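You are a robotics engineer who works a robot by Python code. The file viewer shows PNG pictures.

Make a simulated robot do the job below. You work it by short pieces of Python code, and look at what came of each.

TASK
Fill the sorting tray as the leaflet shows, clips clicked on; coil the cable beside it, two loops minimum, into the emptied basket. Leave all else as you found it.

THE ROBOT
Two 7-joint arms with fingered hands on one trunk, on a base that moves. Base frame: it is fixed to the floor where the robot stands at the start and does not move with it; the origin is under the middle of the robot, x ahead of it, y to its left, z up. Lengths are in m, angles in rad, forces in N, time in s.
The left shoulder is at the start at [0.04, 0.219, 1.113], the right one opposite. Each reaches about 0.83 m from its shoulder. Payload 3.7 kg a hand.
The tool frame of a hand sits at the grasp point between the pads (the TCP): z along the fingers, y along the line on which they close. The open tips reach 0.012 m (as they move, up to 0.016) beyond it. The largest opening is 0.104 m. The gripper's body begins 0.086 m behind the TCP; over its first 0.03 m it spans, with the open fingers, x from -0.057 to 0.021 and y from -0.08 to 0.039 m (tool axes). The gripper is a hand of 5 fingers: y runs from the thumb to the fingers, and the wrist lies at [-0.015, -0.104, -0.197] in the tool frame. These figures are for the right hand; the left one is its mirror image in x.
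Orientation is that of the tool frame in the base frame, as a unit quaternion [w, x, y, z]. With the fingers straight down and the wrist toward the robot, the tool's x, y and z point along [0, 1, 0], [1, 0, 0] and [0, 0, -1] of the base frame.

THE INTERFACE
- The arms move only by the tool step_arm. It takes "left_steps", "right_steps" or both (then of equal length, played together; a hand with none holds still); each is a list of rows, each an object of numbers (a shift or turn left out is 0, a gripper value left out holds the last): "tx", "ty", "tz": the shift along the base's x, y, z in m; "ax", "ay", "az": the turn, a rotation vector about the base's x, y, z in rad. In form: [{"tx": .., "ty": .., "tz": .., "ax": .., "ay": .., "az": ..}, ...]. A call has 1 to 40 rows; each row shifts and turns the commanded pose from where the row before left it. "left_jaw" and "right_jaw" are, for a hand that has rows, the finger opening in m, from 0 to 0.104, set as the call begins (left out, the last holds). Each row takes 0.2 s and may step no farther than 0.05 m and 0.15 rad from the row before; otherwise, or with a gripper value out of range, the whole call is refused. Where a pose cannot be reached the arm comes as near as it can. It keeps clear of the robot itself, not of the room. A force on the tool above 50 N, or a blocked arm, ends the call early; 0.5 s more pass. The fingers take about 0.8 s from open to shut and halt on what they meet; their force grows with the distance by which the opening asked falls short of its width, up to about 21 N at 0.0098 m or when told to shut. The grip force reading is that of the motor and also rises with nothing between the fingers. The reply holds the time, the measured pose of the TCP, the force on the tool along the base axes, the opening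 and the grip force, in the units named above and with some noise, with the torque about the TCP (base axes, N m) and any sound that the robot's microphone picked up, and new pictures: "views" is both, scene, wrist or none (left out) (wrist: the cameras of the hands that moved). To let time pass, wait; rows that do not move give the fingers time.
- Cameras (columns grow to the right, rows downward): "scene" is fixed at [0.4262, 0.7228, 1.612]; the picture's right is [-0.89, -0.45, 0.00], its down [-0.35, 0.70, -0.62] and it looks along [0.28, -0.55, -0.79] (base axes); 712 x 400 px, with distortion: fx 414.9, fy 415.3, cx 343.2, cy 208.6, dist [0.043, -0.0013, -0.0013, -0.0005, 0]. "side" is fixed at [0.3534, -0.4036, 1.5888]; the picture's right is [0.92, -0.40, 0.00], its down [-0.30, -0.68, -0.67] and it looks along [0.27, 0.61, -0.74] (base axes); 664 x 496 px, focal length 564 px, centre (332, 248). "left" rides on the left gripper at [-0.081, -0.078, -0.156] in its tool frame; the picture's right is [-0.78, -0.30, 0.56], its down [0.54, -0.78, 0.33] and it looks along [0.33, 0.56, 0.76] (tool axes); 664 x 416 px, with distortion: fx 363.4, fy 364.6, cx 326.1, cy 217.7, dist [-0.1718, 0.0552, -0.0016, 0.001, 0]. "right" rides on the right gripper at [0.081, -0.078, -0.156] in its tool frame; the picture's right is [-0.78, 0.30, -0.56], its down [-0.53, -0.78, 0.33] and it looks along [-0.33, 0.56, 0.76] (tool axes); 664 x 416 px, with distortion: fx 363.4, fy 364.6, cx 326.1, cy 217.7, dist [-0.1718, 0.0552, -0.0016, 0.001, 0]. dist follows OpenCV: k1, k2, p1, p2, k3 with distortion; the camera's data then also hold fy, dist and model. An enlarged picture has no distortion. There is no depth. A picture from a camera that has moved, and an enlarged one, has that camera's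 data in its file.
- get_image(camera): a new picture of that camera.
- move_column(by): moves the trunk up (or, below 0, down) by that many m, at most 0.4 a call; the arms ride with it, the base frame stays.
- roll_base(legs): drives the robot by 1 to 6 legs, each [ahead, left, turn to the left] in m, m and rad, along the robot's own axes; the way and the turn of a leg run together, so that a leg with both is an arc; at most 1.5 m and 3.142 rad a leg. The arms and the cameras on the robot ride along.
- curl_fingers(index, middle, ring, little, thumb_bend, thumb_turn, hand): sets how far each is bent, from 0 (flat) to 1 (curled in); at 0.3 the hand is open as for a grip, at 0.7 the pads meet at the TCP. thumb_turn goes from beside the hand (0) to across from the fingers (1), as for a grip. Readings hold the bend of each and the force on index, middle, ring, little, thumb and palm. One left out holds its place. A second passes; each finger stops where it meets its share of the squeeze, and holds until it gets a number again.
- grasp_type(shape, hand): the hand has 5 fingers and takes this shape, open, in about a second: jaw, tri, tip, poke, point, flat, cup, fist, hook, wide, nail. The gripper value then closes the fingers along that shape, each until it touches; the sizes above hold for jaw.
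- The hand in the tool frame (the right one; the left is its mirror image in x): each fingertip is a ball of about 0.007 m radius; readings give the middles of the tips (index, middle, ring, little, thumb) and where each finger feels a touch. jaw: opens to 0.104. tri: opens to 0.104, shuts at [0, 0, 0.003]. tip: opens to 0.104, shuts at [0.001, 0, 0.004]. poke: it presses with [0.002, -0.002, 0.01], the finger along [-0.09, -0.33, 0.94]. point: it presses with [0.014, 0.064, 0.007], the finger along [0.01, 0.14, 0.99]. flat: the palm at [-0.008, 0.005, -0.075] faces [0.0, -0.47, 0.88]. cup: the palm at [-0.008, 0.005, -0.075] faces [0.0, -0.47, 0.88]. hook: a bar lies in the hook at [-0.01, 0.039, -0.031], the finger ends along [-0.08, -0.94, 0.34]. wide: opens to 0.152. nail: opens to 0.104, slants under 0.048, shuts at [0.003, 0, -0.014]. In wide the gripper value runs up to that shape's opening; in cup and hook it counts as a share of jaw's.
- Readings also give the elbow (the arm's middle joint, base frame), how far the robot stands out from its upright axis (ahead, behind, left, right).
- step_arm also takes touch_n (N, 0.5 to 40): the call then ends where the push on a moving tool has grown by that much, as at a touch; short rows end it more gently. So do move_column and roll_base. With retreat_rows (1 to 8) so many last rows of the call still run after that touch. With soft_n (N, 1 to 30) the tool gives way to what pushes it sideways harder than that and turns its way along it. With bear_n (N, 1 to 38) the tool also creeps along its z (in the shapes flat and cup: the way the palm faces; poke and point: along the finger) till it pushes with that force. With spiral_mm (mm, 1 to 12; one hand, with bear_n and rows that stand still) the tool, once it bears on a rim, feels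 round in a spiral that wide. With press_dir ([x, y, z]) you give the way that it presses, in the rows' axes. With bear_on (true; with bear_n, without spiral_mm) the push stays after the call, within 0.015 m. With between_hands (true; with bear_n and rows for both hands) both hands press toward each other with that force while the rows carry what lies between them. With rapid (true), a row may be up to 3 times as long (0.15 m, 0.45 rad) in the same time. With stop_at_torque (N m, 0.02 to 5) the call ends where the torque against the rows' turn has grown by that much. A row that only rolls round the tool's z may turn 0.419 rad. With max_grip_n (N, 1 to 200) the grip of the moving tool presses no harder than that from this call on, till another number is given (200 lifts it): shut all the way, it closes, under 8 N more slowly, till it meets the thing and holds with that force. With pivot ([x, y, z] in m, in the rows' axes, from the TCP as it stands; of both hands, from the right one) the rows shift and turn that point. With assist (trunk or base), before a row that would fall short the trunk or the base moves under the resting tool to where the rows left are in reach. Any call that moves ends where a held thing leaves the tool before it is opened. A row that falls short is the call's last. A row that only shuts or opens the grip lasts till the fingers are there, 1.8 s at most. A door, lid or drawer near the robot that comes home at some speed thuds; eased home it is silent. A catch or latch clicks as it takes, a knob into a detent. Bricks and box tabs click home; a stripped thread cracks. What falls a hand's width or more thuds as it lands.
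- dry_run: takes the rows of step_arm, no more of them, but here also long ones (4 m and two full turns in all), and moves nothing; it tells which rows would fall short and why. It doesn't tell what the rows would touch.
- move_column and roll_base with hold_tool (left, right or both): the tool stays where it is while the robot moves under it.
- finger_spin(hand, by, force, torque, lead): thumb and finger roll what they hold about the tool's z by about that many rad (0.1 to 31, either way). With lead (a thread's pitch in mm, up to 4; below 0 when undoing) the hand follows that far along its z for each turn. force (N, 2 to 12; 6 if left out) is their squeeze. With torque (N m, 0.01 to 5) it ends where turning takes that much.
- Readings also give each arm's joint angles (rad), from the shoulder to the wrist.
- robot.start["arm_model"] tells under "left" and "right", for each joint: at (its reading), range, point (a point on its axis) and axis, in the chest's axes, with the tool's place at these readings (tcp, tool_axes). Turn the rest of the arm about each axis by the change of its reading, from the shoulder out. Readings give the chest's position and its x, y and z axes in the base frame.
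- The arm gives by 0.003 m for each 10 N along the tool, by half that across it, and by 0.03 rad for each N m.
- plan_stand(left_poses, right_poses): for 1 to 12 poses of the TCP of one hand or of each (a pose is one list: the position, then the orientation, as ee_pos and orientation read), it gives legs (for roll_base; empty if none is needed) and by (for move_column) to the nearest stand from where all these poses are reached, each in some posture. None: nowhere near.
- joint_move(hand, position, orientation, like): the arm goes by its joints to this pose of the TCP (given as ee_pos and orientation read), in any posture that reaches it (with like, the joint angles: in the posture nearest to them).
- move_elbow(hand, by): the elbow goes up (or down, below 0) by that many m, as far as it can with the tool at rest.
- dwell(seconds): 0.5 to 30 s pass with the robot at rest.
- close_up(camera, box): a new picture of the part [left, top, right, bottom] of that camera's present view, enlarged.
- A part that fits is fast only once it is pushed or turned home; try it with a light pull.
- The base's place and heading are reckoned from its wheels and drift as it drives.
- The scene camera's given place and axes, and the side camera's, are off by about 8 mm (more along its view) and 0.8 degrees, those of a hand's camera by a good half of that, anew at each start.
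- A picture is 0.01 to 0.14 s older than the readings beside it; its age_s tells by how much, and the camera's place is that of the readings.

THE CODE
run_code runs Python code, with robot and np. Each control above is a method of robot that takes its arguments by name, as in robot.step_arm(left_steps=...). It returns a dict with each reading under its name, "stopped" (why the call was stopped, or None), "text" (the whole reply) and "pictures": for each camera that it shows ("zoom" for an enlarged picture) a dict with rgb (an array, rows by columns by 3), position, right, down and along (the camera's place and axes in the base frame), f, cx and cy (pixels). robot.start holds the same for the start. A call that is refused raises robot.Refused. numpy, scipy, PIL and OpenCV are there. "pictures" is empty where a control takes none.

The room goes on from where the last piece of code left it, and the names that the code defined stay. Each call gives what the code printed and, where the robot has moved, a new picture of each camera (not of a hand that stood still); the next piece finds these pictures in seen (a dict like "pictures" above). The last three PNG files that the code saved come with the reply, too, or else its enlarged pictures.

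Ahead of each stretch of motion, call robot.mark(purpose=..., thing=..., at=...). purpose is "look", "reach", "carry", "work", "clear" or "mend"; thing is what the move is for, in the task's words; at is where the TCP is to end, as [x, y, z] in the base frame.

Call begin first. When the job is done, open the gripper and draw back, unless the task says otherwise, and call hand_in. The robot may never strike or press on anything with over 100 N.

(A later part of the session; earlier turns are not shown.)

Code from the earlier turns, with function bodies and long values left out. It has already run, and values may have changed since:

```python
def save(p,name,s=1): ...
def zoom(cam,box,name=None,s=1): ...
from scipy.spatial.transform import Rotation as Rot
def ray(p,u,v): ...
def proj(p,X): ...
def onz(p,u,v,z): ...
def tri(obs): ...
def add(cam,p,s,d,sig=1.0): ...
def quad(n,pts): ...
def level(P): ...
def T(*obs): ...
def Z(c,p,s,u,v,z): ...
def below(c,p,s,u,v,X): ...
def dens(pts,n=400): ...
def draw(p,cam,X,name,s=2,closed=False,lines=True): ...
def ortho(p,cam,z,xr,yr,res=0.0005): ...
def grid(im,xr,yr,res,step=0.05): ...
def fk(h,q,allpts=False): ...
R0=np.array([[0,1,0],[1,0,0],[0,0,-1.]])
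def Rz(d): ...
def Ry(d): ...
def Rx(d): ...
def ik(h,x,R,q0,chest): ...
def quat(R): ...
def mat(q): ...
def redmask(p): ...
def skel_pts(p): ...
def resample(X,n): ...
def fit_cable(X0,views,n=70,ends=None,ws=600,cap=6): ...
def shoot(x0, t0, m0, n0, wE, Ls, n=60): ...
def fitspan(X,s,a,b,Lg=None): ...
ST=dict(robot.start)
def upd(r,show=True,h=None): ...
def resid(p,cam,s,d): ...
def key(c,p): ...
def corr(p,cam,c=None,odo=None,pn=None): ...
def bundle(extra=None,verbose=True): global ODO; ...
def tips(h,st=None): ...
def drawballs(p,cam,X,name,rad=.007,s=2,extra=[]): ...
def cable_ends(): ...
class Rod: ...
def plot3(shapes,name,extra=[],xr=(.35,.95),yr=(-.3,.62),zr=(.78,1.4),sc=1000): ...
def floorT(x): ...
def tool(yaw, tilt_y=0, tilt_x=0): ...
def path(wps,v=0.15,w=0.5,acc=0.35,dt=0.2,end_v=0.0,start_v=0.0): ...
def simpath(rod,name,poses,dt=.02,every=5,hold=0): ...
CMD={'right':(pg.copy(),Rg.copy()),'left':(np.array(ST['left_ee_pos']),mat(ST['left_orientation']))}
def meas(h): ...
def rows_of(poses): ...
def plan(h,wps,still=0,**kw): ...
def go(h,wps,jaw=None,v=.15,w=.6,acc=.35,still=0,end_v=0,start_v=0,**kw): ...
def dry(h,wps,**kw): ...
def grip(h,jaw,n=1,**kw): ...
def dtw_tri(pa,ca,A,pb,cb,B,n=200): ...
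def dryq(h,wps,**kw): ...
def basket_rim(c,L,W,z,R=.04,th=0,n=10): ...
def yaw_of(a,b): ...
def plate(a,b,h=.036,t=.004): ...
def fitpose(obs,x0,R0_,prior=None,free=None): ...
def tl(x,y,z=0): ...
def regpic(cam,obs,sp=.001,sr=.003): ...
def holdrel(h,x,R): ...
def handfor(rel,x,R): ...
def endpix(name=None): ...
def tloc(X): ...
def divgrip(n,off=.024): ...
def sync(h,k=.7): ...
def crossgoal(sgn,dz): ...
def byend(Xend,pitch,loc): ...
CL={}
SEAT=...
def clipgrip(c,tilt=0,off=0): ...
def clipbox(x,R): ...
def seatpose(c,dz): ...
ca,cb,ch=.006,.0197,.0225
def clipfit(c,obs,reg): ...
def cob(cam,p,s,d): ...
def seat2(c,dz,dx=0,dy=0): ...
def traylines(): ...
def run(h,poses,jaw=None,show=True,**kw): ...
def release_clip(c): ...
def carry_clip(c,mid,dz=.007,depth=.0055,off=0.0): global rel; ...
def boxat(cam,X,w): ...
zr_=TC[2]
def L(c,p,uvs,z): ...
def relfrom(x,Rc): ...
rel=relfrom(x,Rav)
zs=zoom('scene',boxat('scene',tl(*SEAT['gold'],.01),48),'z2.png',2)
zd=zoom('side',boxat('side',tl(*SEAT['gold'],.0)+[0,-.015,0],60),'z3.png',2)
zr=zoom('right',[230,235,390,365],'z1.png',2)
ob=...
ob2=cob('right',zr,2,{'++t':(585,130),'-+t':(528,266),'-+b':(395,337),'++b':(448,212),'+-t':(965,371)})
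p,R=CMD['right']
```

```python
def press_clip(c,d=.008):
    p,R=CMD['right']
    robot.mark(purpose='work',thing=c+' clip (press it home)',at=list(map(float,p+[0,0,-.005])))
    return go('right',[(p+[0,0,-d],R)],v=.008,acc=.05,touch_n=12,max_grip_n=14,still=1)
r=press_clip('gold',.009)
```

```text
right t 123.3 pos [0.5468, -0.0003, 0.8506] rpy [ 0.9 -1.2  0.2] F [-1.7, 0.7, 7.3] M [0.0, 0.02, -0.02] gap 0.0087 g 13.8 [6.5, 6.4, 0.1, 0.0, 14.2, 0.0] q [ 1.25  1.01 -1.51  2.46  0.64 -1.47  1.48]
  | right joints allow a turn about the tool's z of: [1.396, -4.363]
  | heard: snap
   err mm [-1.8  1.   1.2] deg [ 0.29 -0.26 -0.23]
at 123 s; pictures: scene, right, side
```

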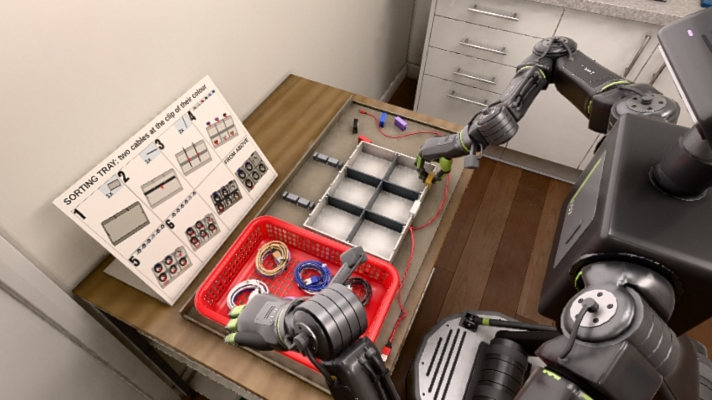

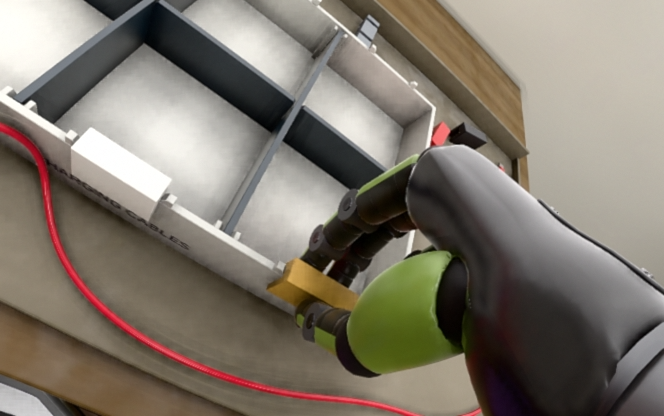

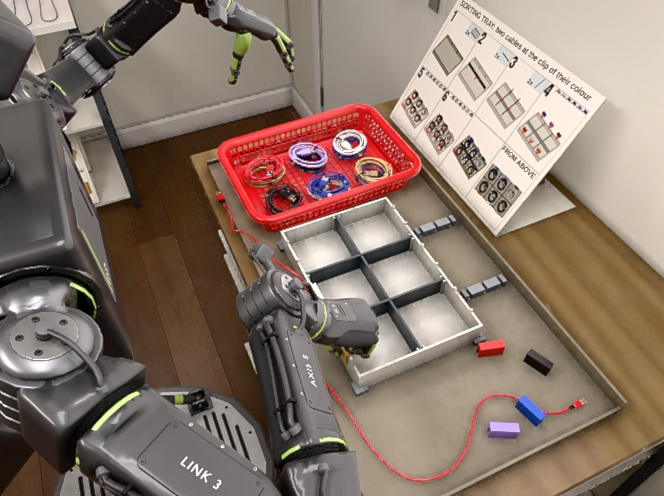

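```python
def pull_clip(c,d=.006):
    p,R=CMD['right']
    robot.mark(purpose='work',thing=c+' clip (light pull to check it is clicked on)',at=list(map(float,p+[0,0,d])))
    r=run('right',[(p,R)]+[(p+[0,0,d*u],R) for u in (.35,.7,1,1,1)])
    print('mean force',r.get('right_mean force')); return r
r=pull_clip('gold',.006)
pg,Rg=clipgrip('purple'); p,R=CMD['right']
dry('right',[(p+[0,0,.03],R),(np.array([.62,-.11,.90]),tool(32)),(pg+[0,0,.035],Rg),(pg,Rg)])
```

```text
right t 124.5 pos [0.5472, -0.0021, 0.8529] rpy [ 0.6 -1.   0.2] F [-0.6, 1.4, -3.1] M [0.02, 0.0, 0.0] gap 0.0081 g 14.2 [6.0, 6.4, 0.0, 0.0, 12.2, 0.1] q [ 1.26  1.01 -1.51  2.46  0.65 -1.48  1.47]
  | right joints allow a turn about the tool's z of: [1.396, -4.363]
   err mm [-1.4 -0.8 -2.5] deg [ 0.05 -0.02 -0.31]
mean force [-0.88, 1.21, -2.26]
every row is in reach
right fingertips at the last pose, as now bent (base frame): [[0.699, -0.186, 0.823], [0.714, -0.194, 0.823], [0.722, -0.214, 0.893], [0.732, -0.221, 0.898], [0.696, -0.211, 0.824]]
at 125 s; pictures: scene, side
```

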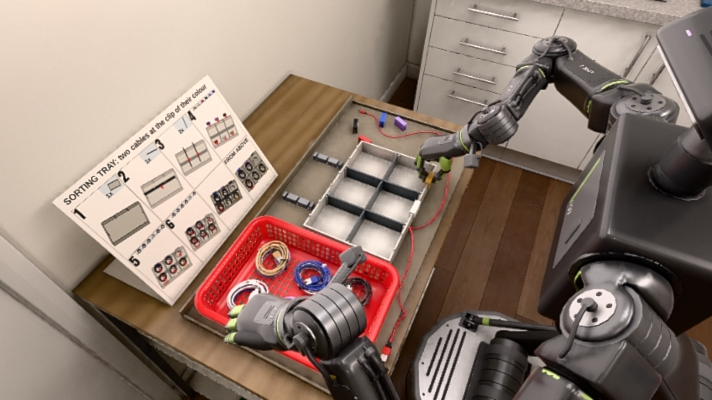

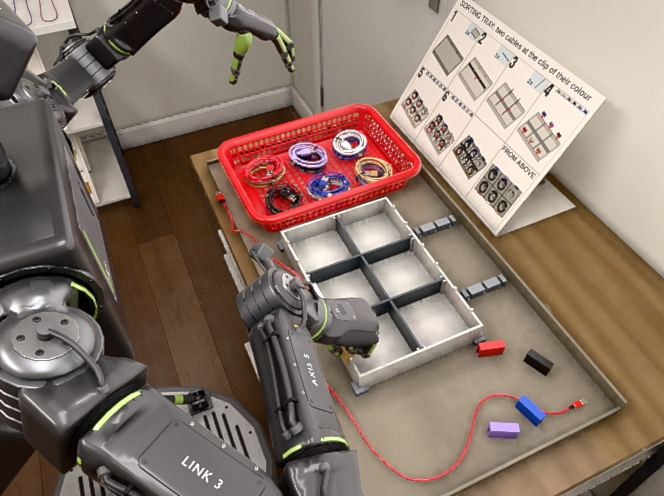

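```python
def reach_clip(c,mid,off=0,tilt=0):
    p,R=CMD['right']; pg,Rg=clipgrip(c,tilt,off); pg=pg+[0,0,-.001]
    robot.mark(purpose='reach',thing=c+' clip',at=list(map(float,pg)))
    r=go('right',[(p+[0,0,.03],R)]+mid+[(pg+[0,0,.035],Rg),(pg,Rg)],v=.2,w=.65,acc=.25,still=1)
    zz=zoom('right',[230,235,390,365],'z.png',1)
    drawballs(zz,'right',tips('right'),'z.png',s=1,extra=clipbox(CL[c][0],Rz(CL[c][1])))
    print('tool-frame offset of the target',np.round(Rg.T@(pg-meas('right')[0])*1000,1))
    return pg,Rg
release_clip('gold')
pg,Rg=reach_clip('purple',[(np.array([.62,-.11,.90]),tool(32))])
```

```text
right t 126.0 pos [0.5482, -0.0028, 0.8562] rpy [ 0.9 -0.9  0.2] F [0.5, -0.3, 0.1] M [0.04, 0.03, 0.03] gap 0.0228 g 0.0 [0.0, 0.1, 0.1, 0.0, 0.1, 0.1] q [ 1.26  1.01 -1.5   2.46  0.66 -1.48  1.47]
  | right joints allow a turn about the tool's z of: [1.396, -4.363]
   err mm [ 0.6 -0.9  0.5] deg [ 0.27  0.07 -0.2 ]
right t 129.6 pos [0.7035, -0.1986, 0.8277] rpy [ 0.1  0.  62.3] F [0.3, -0.3, -0.5] M [-0.01, 0.01, 0.02] gap 0.022 g 0.0 [0.0, 0.0, 0.0, 0.0, 0.1, 0.1] q [ 1.26  1.04 -1.34  1.17  2.02 -1.14 -1.13]
  | right joints allow a turn about the tool's z of: [4.014, -0.873]
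   err mm [ 1.1 -0.   0.7] deg [ 0.03  0.11 -0.16]
tool-frame offset of the target [ 1.  -0.5  0.7]
at 130 s; pictures: scene, right, side, z.png
```

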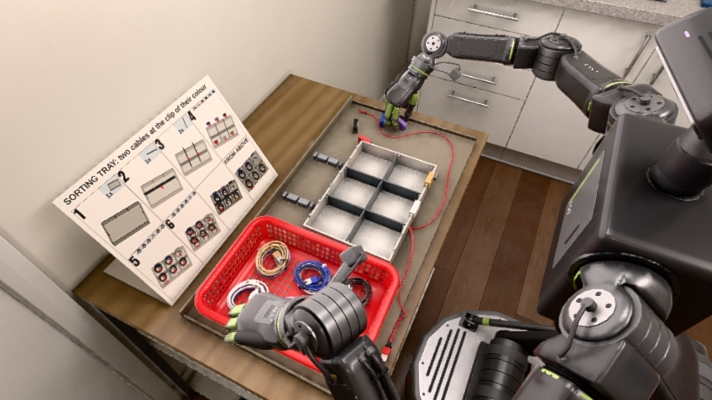

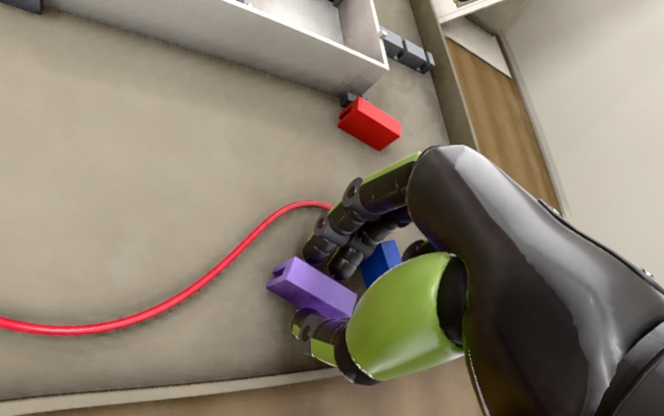

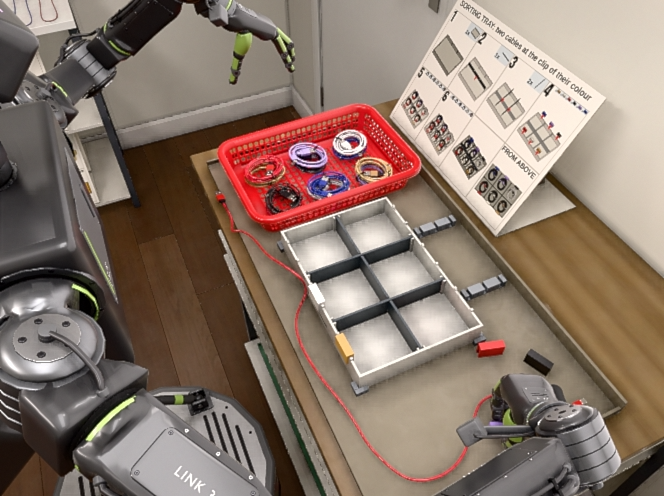

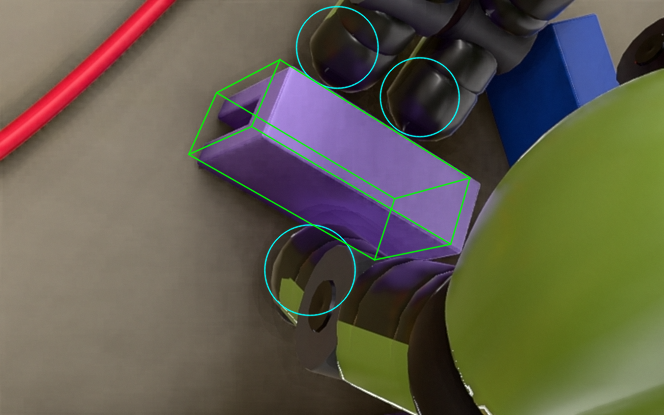

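```python
r=grip('right',0.0,n=3,max_grip_n=8)
assert .008<ST['right_finger_gap']<.015
r=carry_clip('purple',[(np.array([.735,-.06,.90]),tool(30))],depth=.005,off=-.001)
def look3(c,w=56):
    global zr,zs,zd
    zr=zoom('right',[230,235,390,365],'z1.png',2)
    zs=zoom('scene',boxat('scene',tl(*SEAT[c],.012),w),'z2.png',2)
    zd=zoom('side',boxat('side',tl(*SEAT[c],.008),int(w*1.3)),'z3.png',2)
look3('purple')
```

```text
right t 131.1 pos [0.7032, -0.1984, 0.828] rpy [ 0.1  0.  62.3] F [-0.2, 0.7, -0.3] M [0.01, -0.02, 0.04] gap 0.0097 g 7.8 [3.6, 3.8, 0.0, 0.0, 7.3, 0.1] q [ 1.26  1.04 -1.34  1.18  2.02 -1.14 -1.13]
  | right joints allow a turn about the tool's z of: [4.014, -0.873]
   err mm [0.8 0.2 1. ] deg [ 0.03  0.11 -0.16]
right t 135.5 pos [0.7579, 0.1089, 0.8774] rpy [-0.2  0.   0.8] F [-0.4, 0.0, 0.0] M [0.04, 0.03, -0.03] gap 0.0094 g 8.1 [3.5, 3.8, 0.0, 0.1, 7.2, 0.0] q [ 1.5   0.42 -1.59  1.53  0.91 -1.25  1.21]
  | right joints allow a turn about the tool's z of: [1.571, -1.92]
   err mm [0.2 1.2 2.7] deg [-0.16 -0.    0.24]
at 136 s; pictures: scene, right, side, z1.png, z2.png, z3.png
```

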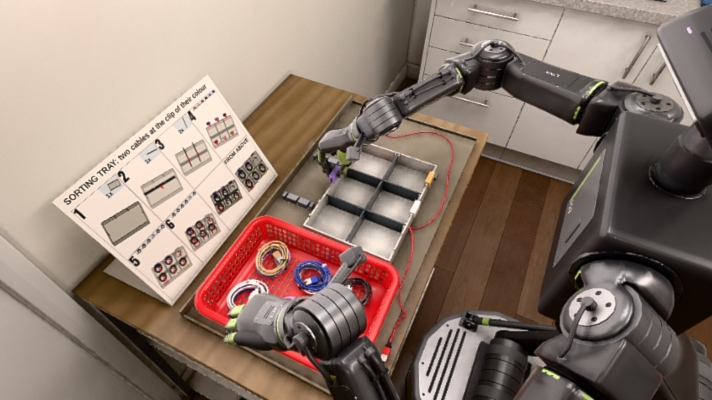

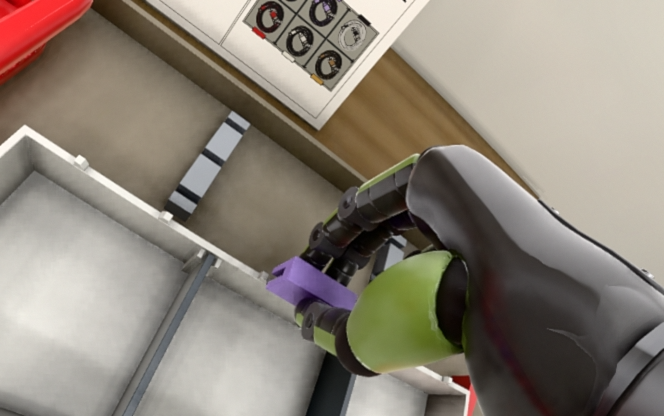

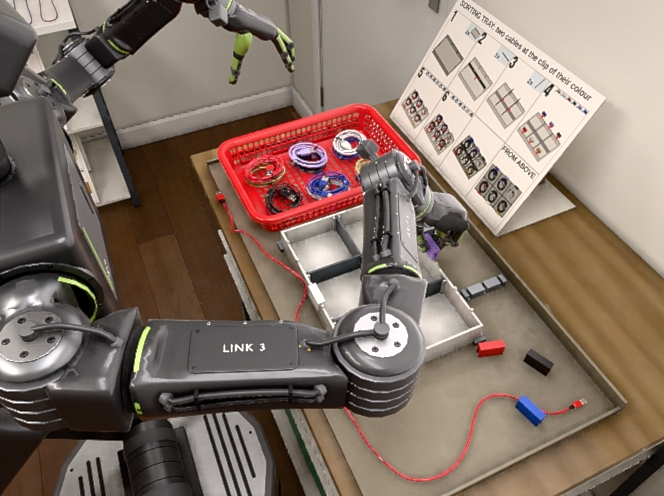

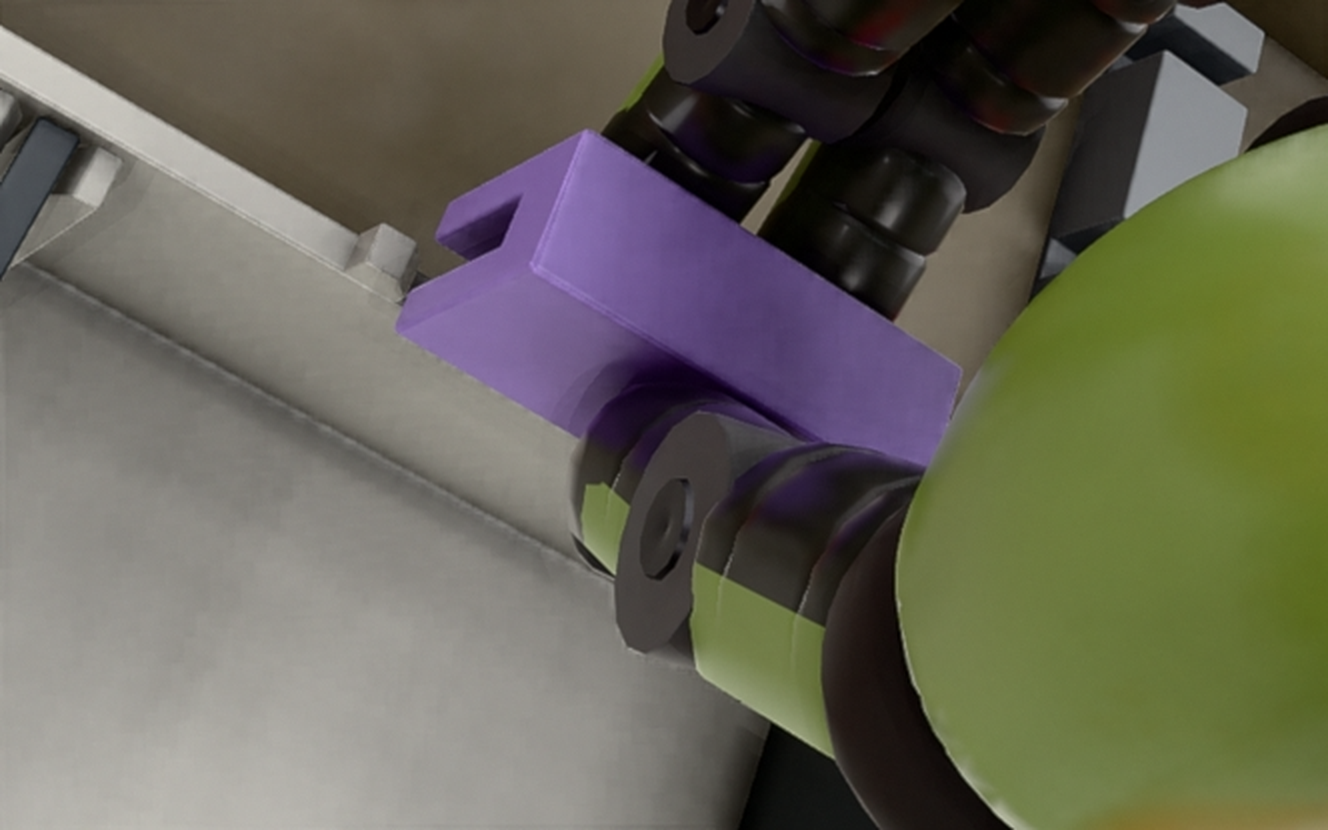

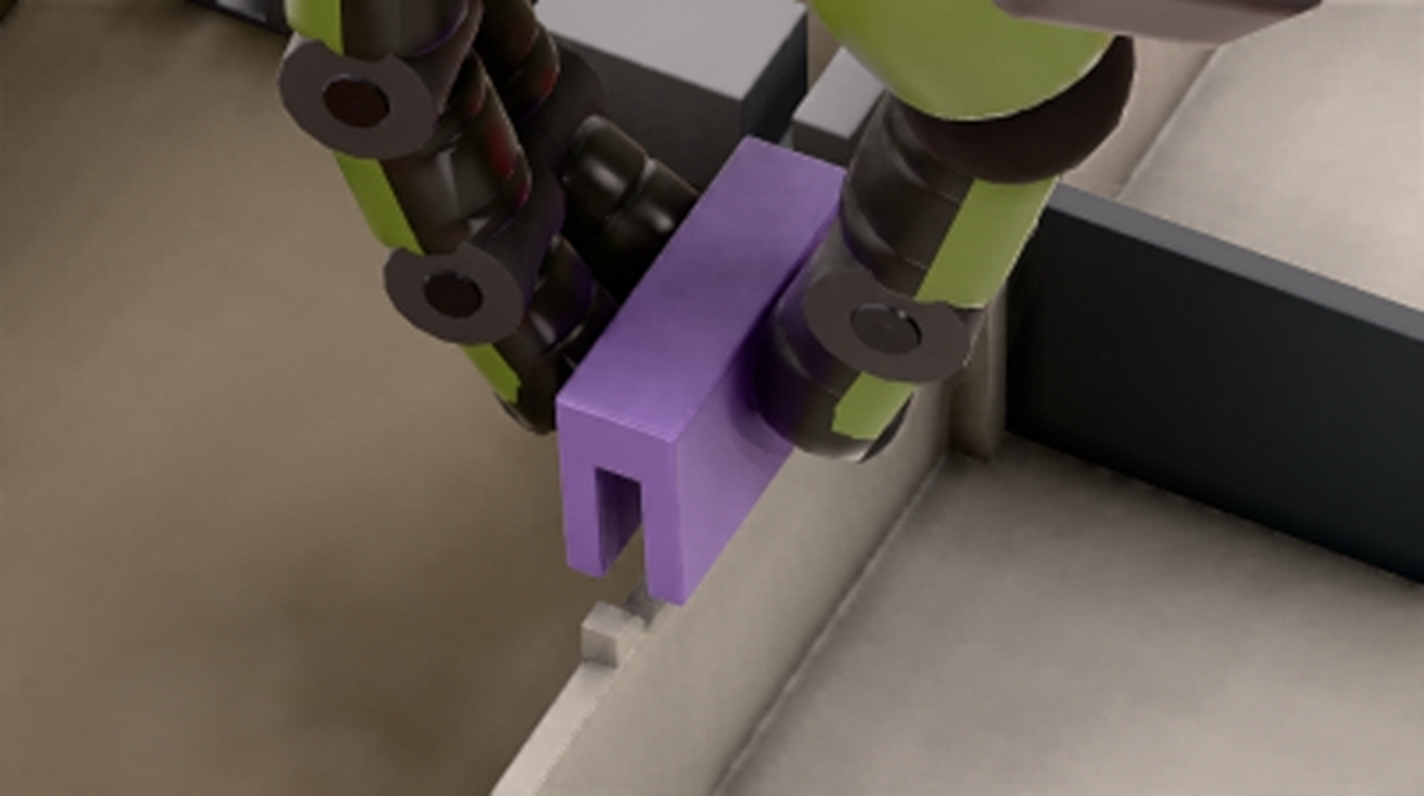

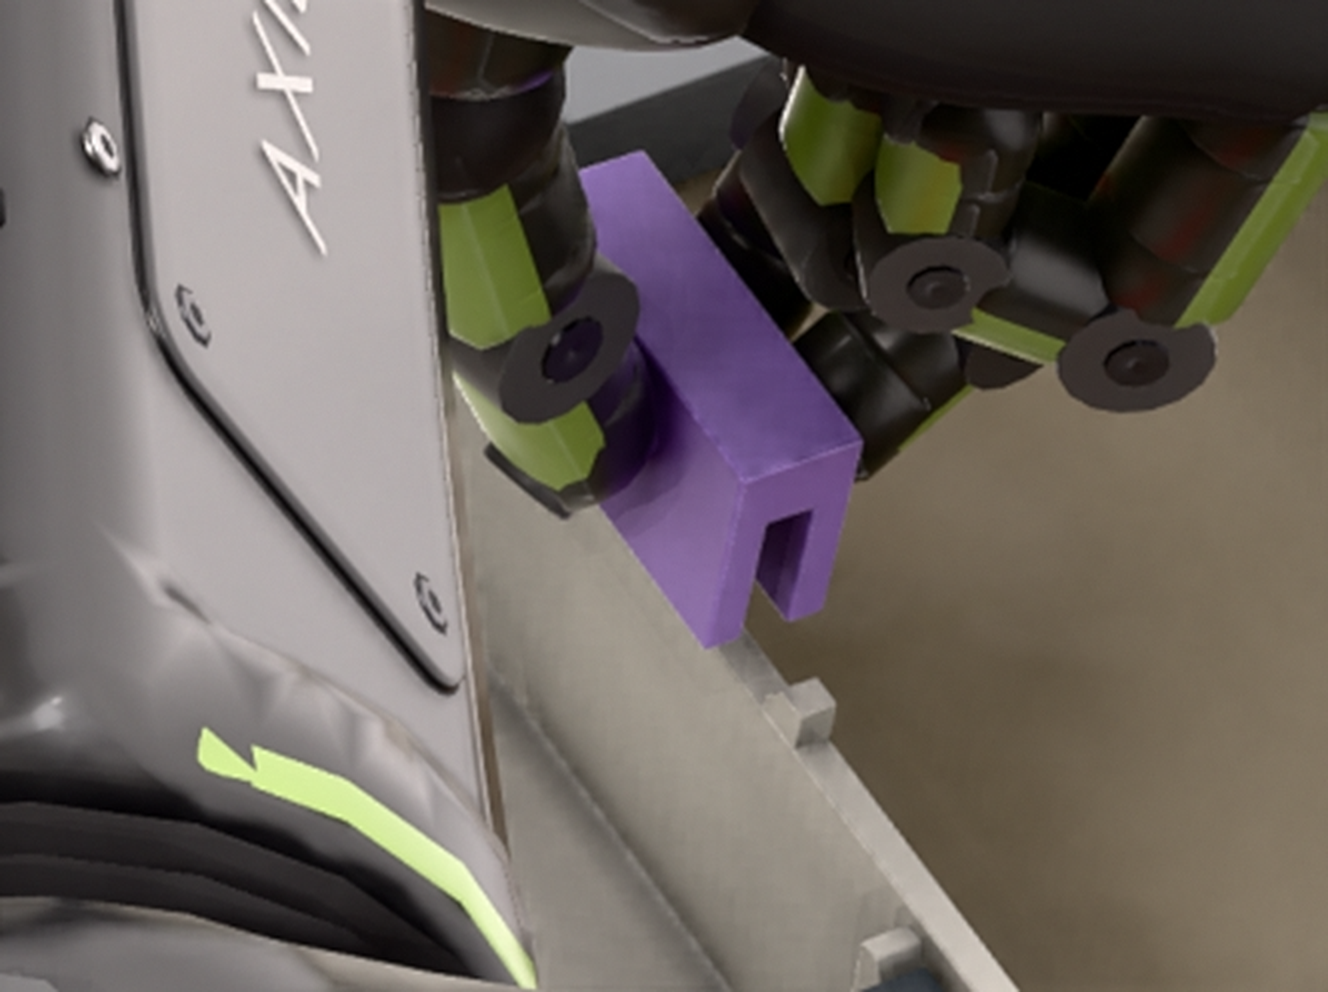

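```python
c='purple'; s0=np.array([*SEAT[c],0])*1000
ob=cob('scene',zs,2,{'++t':(557,401),'-+t':(676,441),'++b':(568,567),'-+b':(684,605),'+-t':(749,137)})+cob('side',zd,2,{'--t':(744,482),'+-t':(862,442),'--b':(708,650),'+-b':(822,611),'++t':(642,150)})
x,Rc=clipfit(c,ob,None)
print('nub tops'); L('scene',zs,[(598,601),(636,613),(582,624),(619,636)],zr_+.005); L('side',zd,[(783,690),(818,677),(837,706),(802,717)],zr_+.005)
print('wall edges'); L('scene',zs,[(582,658),(619,668),(488,797),(530,797)],zr_); L('side',zd,[(797,749),(830,738),(1019,992)],zr_)
ob2=cob('right',zr,2,{'++t':(588,128),'-+t':(532,267),'-+b':(395,330),'++b':(448,205),'+-t':(961,369)})
x2,Rc2=clipfit(c,ob2,None)
L('right',zr,[(383,222),(417,243),(398,279),(362,259)],zr_+.005);L('right',zr,[(0,77),(343,272),(0,25),(358,235)],zr_)
```

```text
res [ 1.4 -0.2 -0.7  0.5  1.  -0.3 -0.5  1.4  1.2  0.7  0.7 -0.2  0.9  0.  -0.6 -0.6  0.6 -0.9  0.9  0.1] scale [0.0389 0.0047 0.0324]
bottom centre rel seat [-0.67  2.82  9.17] top [-0.07  2.67 31.66] rpy [ 0.35  1.53 -0.57]
nub tops
   scene (598, 601) [ 2.68 22.68  5.  ]
   scene (636, 613) [-1.36 22.41  5.  ]
   scene (582, 624) [ 2.69 26.05  5.  ]
   scene (619, 636) [-1.26 25.81  5.  ]
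   side (783, 690) [ -1.39 -21.79   5.  ]
   side (818, 677) [  2.37 -21.78   5.  ]
   side (837, 706) [  2.12 -25.52   5.  ]
   side (802, 717) [ -1.5  -25.31   5.  ]
wall edges
   scene (582, 658) [ 2.78 26.09 -0.  ]
   scene (619, 668) [-1.05 25.62  0.  ]
   scene (488, 797) [ 2.59 46.09  0.  ]
   scene (530, 797) [-1.04 44.26  0.  ]
   side (797, 749) [ -1.15 -25.11  -0.  ]
   side (830, 738) [  2.32 -25.24   0.  ]
   side (1019, 992) [  2.12 -58.17   0.  ]
res [-0.6  0.8  0.5 -0.6 -0.4  0.3  0.3 -0.5  0.2  0. ] scale [ 0.0224 -0.0029  0.0028]
bottom centre rel seat [-1.94  3.45 10.05] top [-0.9   3.14 32.52] rpy [0.79 2.65 0.18]
   right (383, 222) [ 1.84 26.17  5.  ]
   right (417, 243) [ 1.78 22.62  5.  ]
   right (398, 279) [-1.89 22.83  5.  ]
   right (362, 259) [-1.97 26.46  5.  ]
   right (0, 77) [-2.13 59.18  0.  ]
   right (343, 272) [-1.84 26.01  0.  ]
   right (0, 25) [ 1.71 61.34  0.  ]
   right (358, 235) [ 1.76 26.21  0.  ]
at 136 s; pictures: none, as the robot has not moved
```

```python
def lower_clip(c,x,Rc,dx,dy,tn=2.5):
    global rel
    rel=holdrel('right',x,Rc); h0=tloc(x+Rc@[0,0,-ch])[2]/1000
    robot.mark(purpose='work',thing=c+' clip (set it on the wall)',at=list(map(float,seat2(c,-.009,dx,dy)[0])))
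    print('cmd',CMD['right'][0],'->',seat2(c,0,dx,dy)[0],'meas',meas('right')[0])
    return go('right',[seat2(c,max(h0-.003,.004),dx,dy),seat2(c,-.010,dx,dy)],v=.012,acc=.04,touch_n=tn)
Rav=Rot.from_matrix([Rc,Rc,Rc2]).mean().as_matrix()
r=lower_clip('purple',x,Rav,.0007,.0003)
look3('purple')
```

```text
cmd [0.7577 0.1077 0.8747] -> [0.7588 0.1053 0.8656] meas [0.7579 0.1089 0.8774]
right t 137.8 pos [0.759, 0.1052, 0.8573] rpy [-0.7 -2.   0.8] F [-1.7, 0.0, 0.2] M [0.07, 0.01, -0.01] gap 0.0091 g 7.7 [2.9, 3.6, 0.1, 0.0, 7.7, 0.1] q [ 1.46  0.43 -1.61  1.54  0.82 -1.22  1.25]
  | right joints allow a turn about the tool's z of: [1.745, -1.92]
   err mm [ 0.2 -0.1  1.7] deg [-0.24 -0.12 -0.1 ]
at 138 s; pictures: scene, right, side, z1.png, z2.png, z3.png
```

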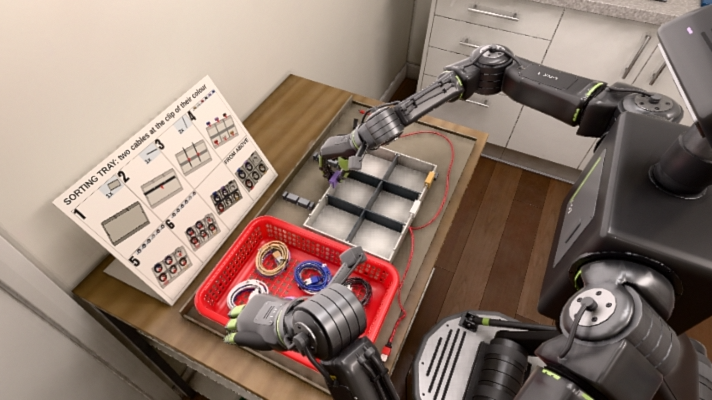

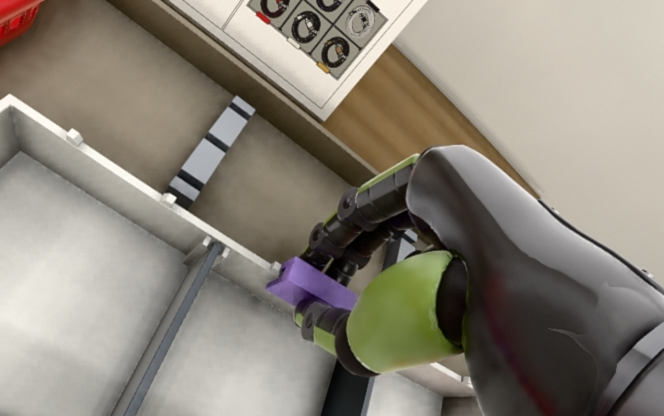

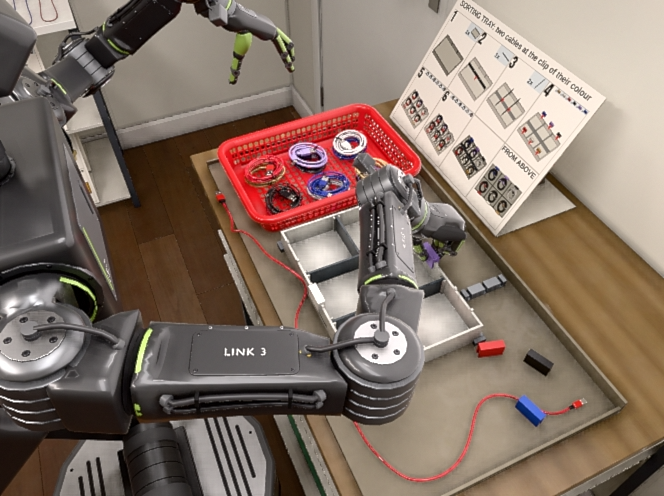

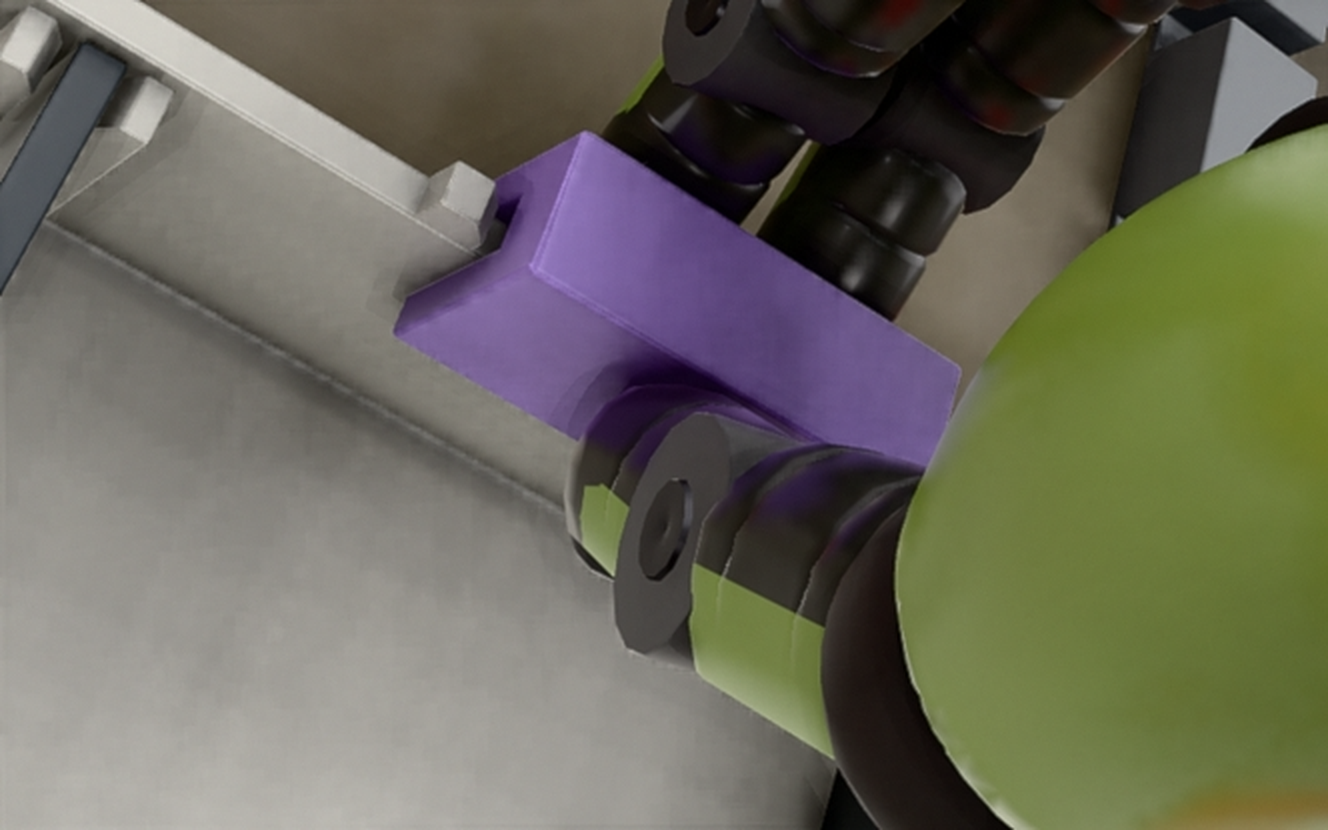

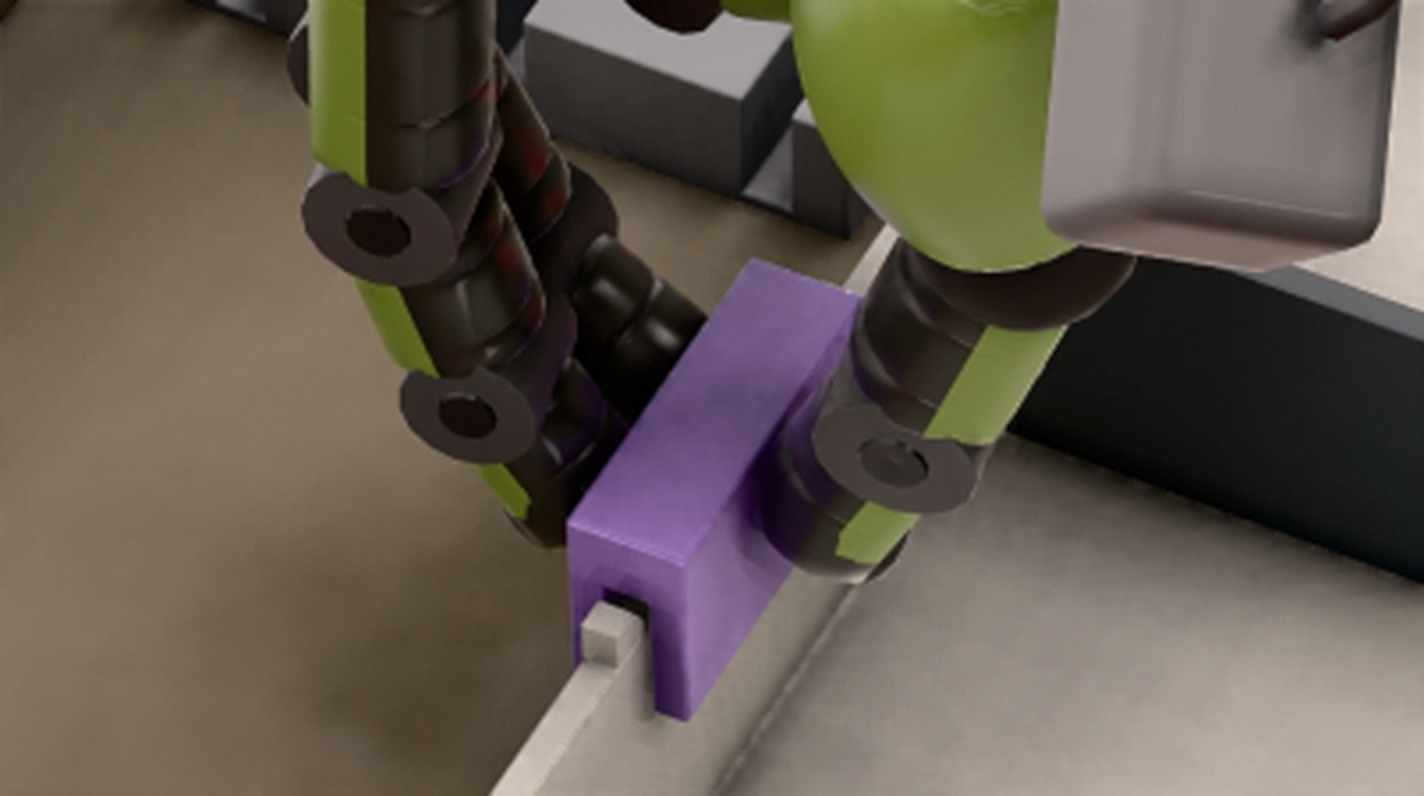

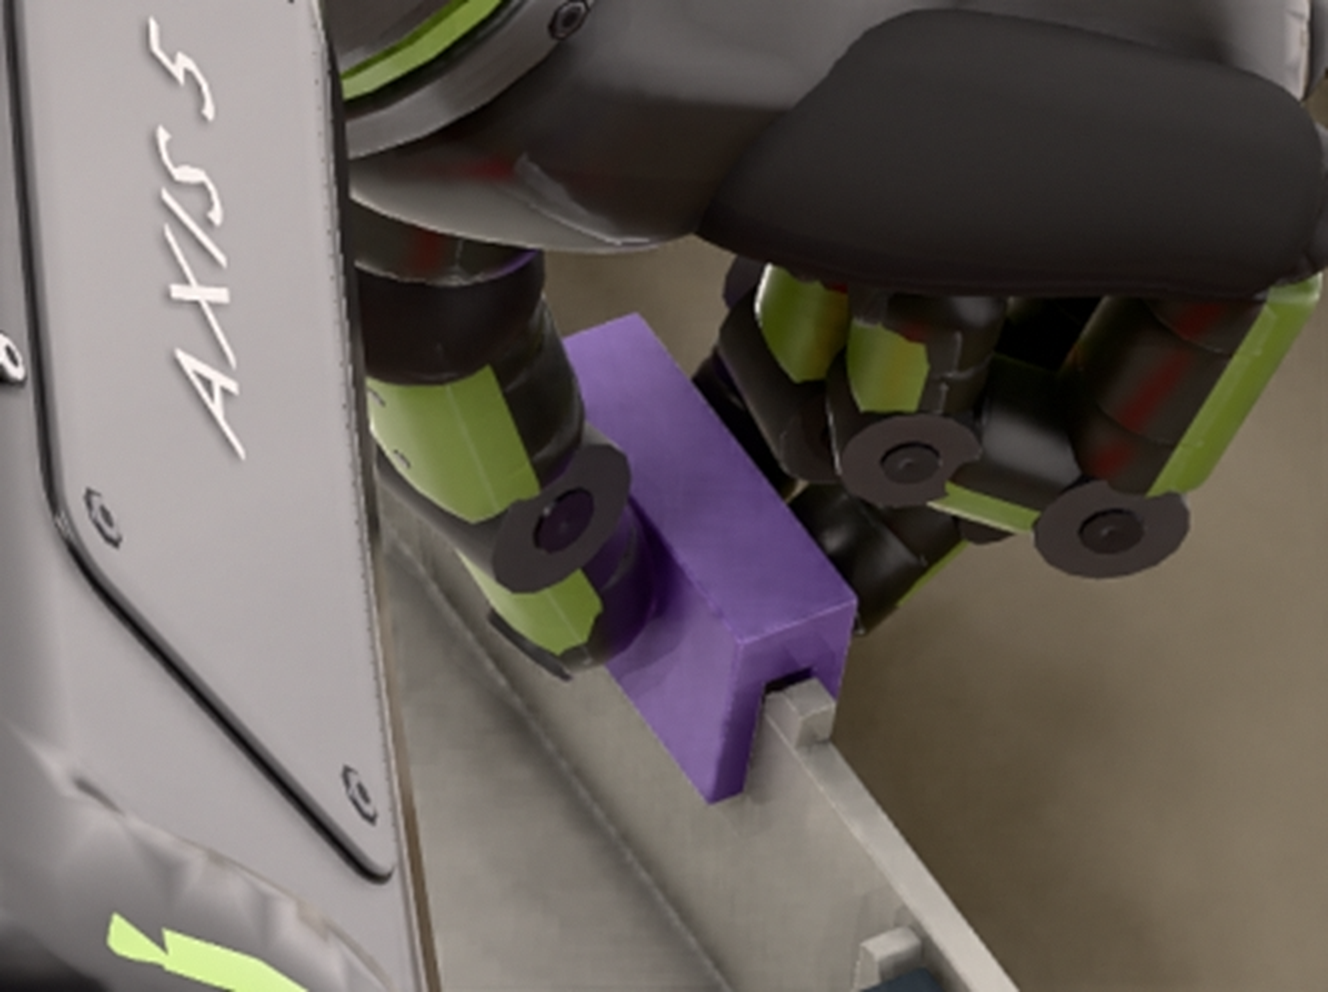

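```python
ST['heard']=None
r=press_clip('purple',.009)
if 'snap' in r['text']: r=pull_clip('purple',.006)
```

```text
right t 139.6 pos [0.759, 0.1063, 0.8522] rpy [-0.4 -2.2  0.7] F [-3.5, 0.9, 8.2] M [-0.04, 0.04, 0.02] gap 0.0081 g 13.9 [5.9, 6.3, 0.0, 0.0, 16.0, 0.0] q [ 1.45  0.42 -1.61  1.53  0.81 -1.21  1.25]
  | right joints allow a turn about the tool's z of: [1.745, -1.92]
  | heard: snap
   err mm [0.2 1.  5.6] deg [ 0.09 -0.28 -0.17]
right t 140.7 pos [0.7594, 0.1063, 0.853] rpy [-0.7 -1.9  0.8] F [-1.9, 0.8, 1.9] M [-0.03, 0.02, 0.01] gap 0.0081 g 14.1 [5.6, 6.0, 0.0, 0.0, 14.3, 0.0] q [ 1.45  0.42 -1.61  1.54  0.82 -1.22  1.25]
  | right joints allow a turn about the tool's z of: [1.745, -1.92]
   err mm [0.6 1.  0.4] deg [-0.16 -0.04 -0.1 ]
mean force [-1.95, 0.69, 1.79]
at 141 s; pictures: scene, right, side
```

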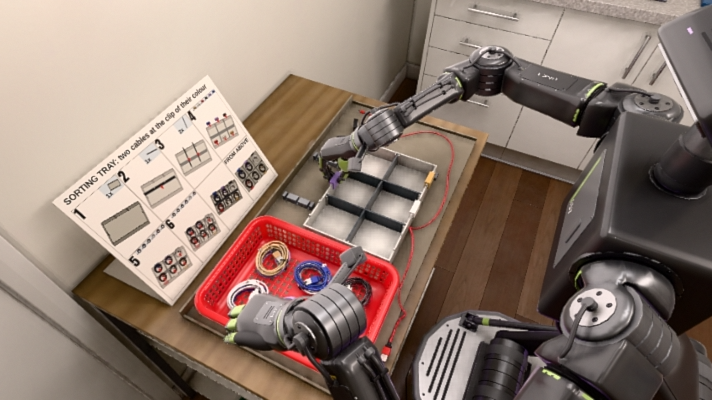

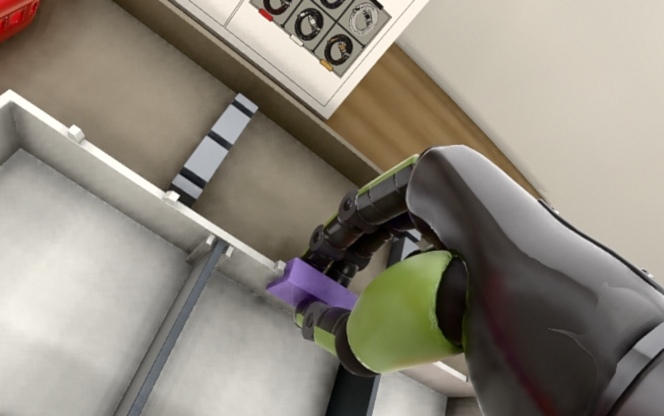

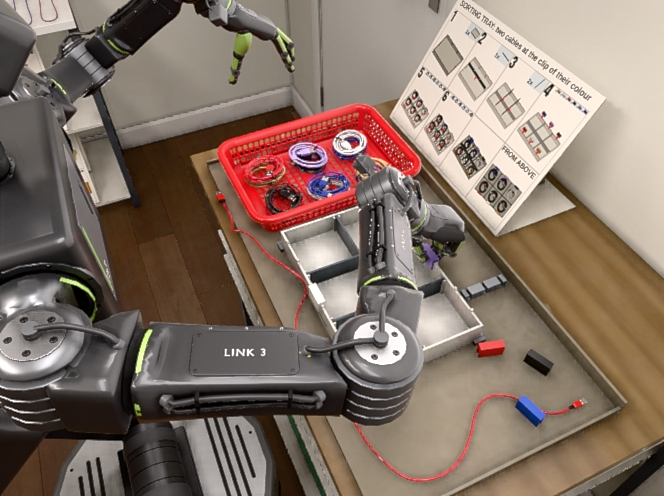

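```python
r=pull_clip('purple',.0035)
if r['right_mean force'][2]<-1.0 and r['right_ee_pos'][2]<.857:
    release_clip('purple')
    pg,Rg=reach_clip('blue',[(np.array([.757,-.045,.905]),tool(7))])
```

```text
right t 141.8 pos [0.76, 0.1047, 0.8552] rpy [-0.8 -1.9  0.8] F [-1.7, 1.1, -4.9] M [0.01, -0.01, 0.04] gap 0.0076 g 13.8 [5.3, 5.5, 0.0, 0.0, 12.8, 0.0] q [ 1.45  0.43 -1.61  1.54  0.82 -1.22  1.25]
  | right joints allow a turn about the tool's z of: [1.745, -1.92]
   err mm [ 1.2 -0.6 -0.9] deg [-0.32 -0.04 -0.1 ]
mean force [-1.91, 1.61, -4.63]
right t 144.5 pos [0.7582, 0.1056, 0.8582] rpy [-0.6 -2.   0.7] F [0.9, -0.4, 0.2] M [-0.01, 0.0, -0.02] gap 0.0211 g 0.1 [0.0, 0.0, 0.0, 0.0, 0.0, 0.0] q [ 1.46  0.43 -1.6   1.55  0.82 -1.23  1.25]
  | right joints allow a turn about the tool's z of: [1.745, -1.92]
   err mm [-1.4  0.7  0.7] deg [ 0.04 -0.11 -0.22]
right t 147.9 pos [0.7543, -0.1889, 0.8269] rpy [ 0.1  0.2 13.6] F [-0.7, -0.1, -0.7] M [-0.03, 0.01, 0.01] gap 0.0211 g 0.1 [0.0, 0.1, 0.0, 0.1, 0.1, 0.0] q [ 1.34  1.04 -1.52  1.4   1.37 -0.77  0.18]
  | right joints allow a turn about the tool's z of: [2.443, -1.222]
   err mm [-1.3  1.4 -0.1] deg [ 0.05  0.25 -0.12]
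tool-frame offset of the target [-1.6  0.9 -0.1]
at 148 s; pictures: scene, right, side, z.png
```

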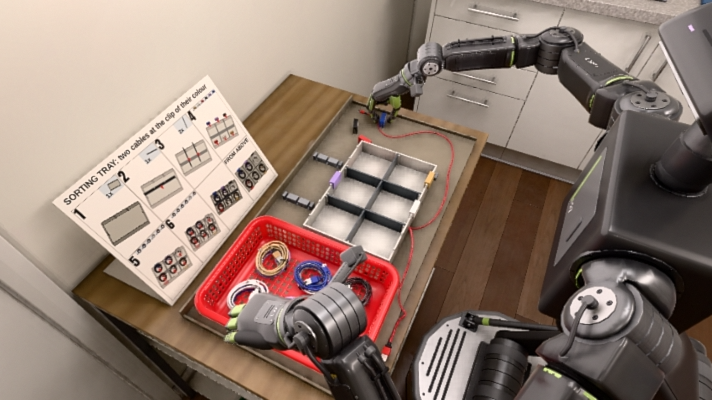

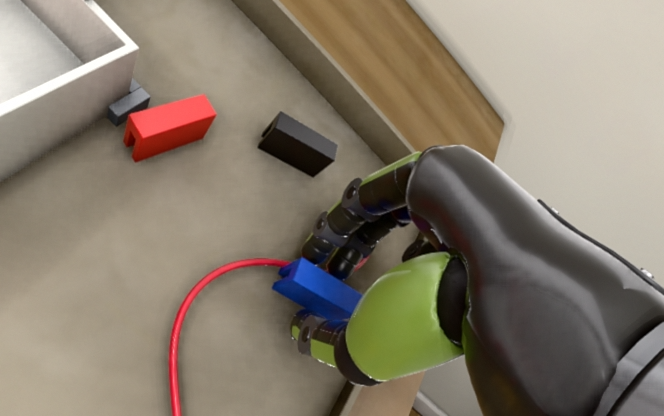

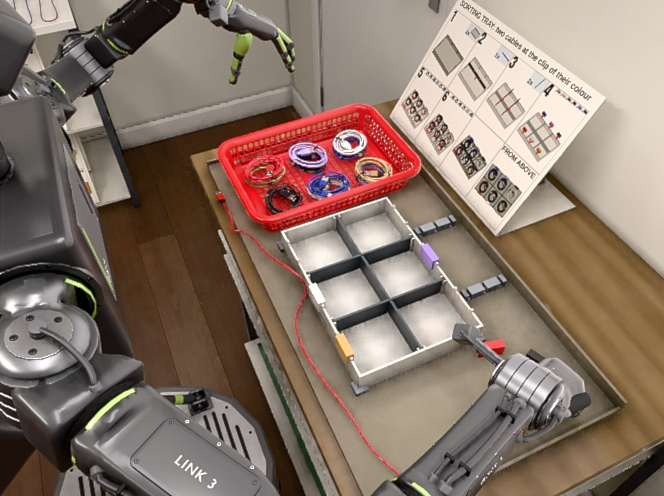

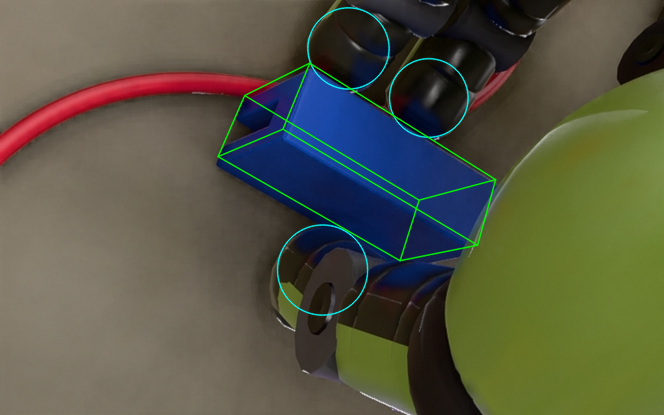

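```python
def pinch(dxt=0,dyt=0,dz=0):
    p,R=CMD['right']; p2=p+R@[dxt,dyt,0]+[0,0,dz]
    r=run('right',[(p,R),(p*.4+p2*.6,R),(p2,R),(p2,R),(p2,R)],jaw=0.0,max_grip_n=8)
    assert .008<ST['right_finger_gap']<.015
pinch(-.0015,.0008)
rel=dict(t=np.array([0,-.001,-.005]),R=R0.T); ph,Rh=handfor(rel,*seatpose('blue',.007)); p,R=CMD['right']
t=dryq('right',[(p+[0,0,.03],R),(np.array([.755,.0,.915]),tool(6)),(ph+[0,0,.018],Rh),(ph,Rh),(ph-[0,0,.03],Rh)]); print(t)
if t.startswith('every'):
    r=carry_clip('blue',[(np.array([.755,-.08,.90]),tool(9)),(np.array([.756,.10,.91]),tool(3))],depth=.005,off=0)
    look3('blue')
```

```text
right t 149.2 pos [0.757, -0.1916, 0.828] rpy [ 0.2  0.1 13.6] F [-0.6, 0.2, -1.5] M [0.01, 0.01, 0.01] gap 0.008 g 7.8 [3.9, 3.7, 0.1, 0.0, 7.5, 0.1] q [ 1.34  1.04 -1.52  1.4   1.38 -0.77  0.17]
  | right joints allow a turn about the tool's z of: [2.443, -1.047]
   err mm [ 0.3 -0.1  1. ] deg [ 0.14  0.18 -0.12]
Traceback (most recent call last):
  File "code106", line 5, in <module>
    pinch(-.0015,.0008)
    ~~~~~^^^^^^^^^^^^^^
  File "code106", line 4, in pinch
    assert .008<ST['right_finger_gap']<.015
           ^^^^^^^^^^^^^^^^^^^^^^^^^^^^^^^^
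AssertionError
at 149 s; pictures: scene, right, side
```

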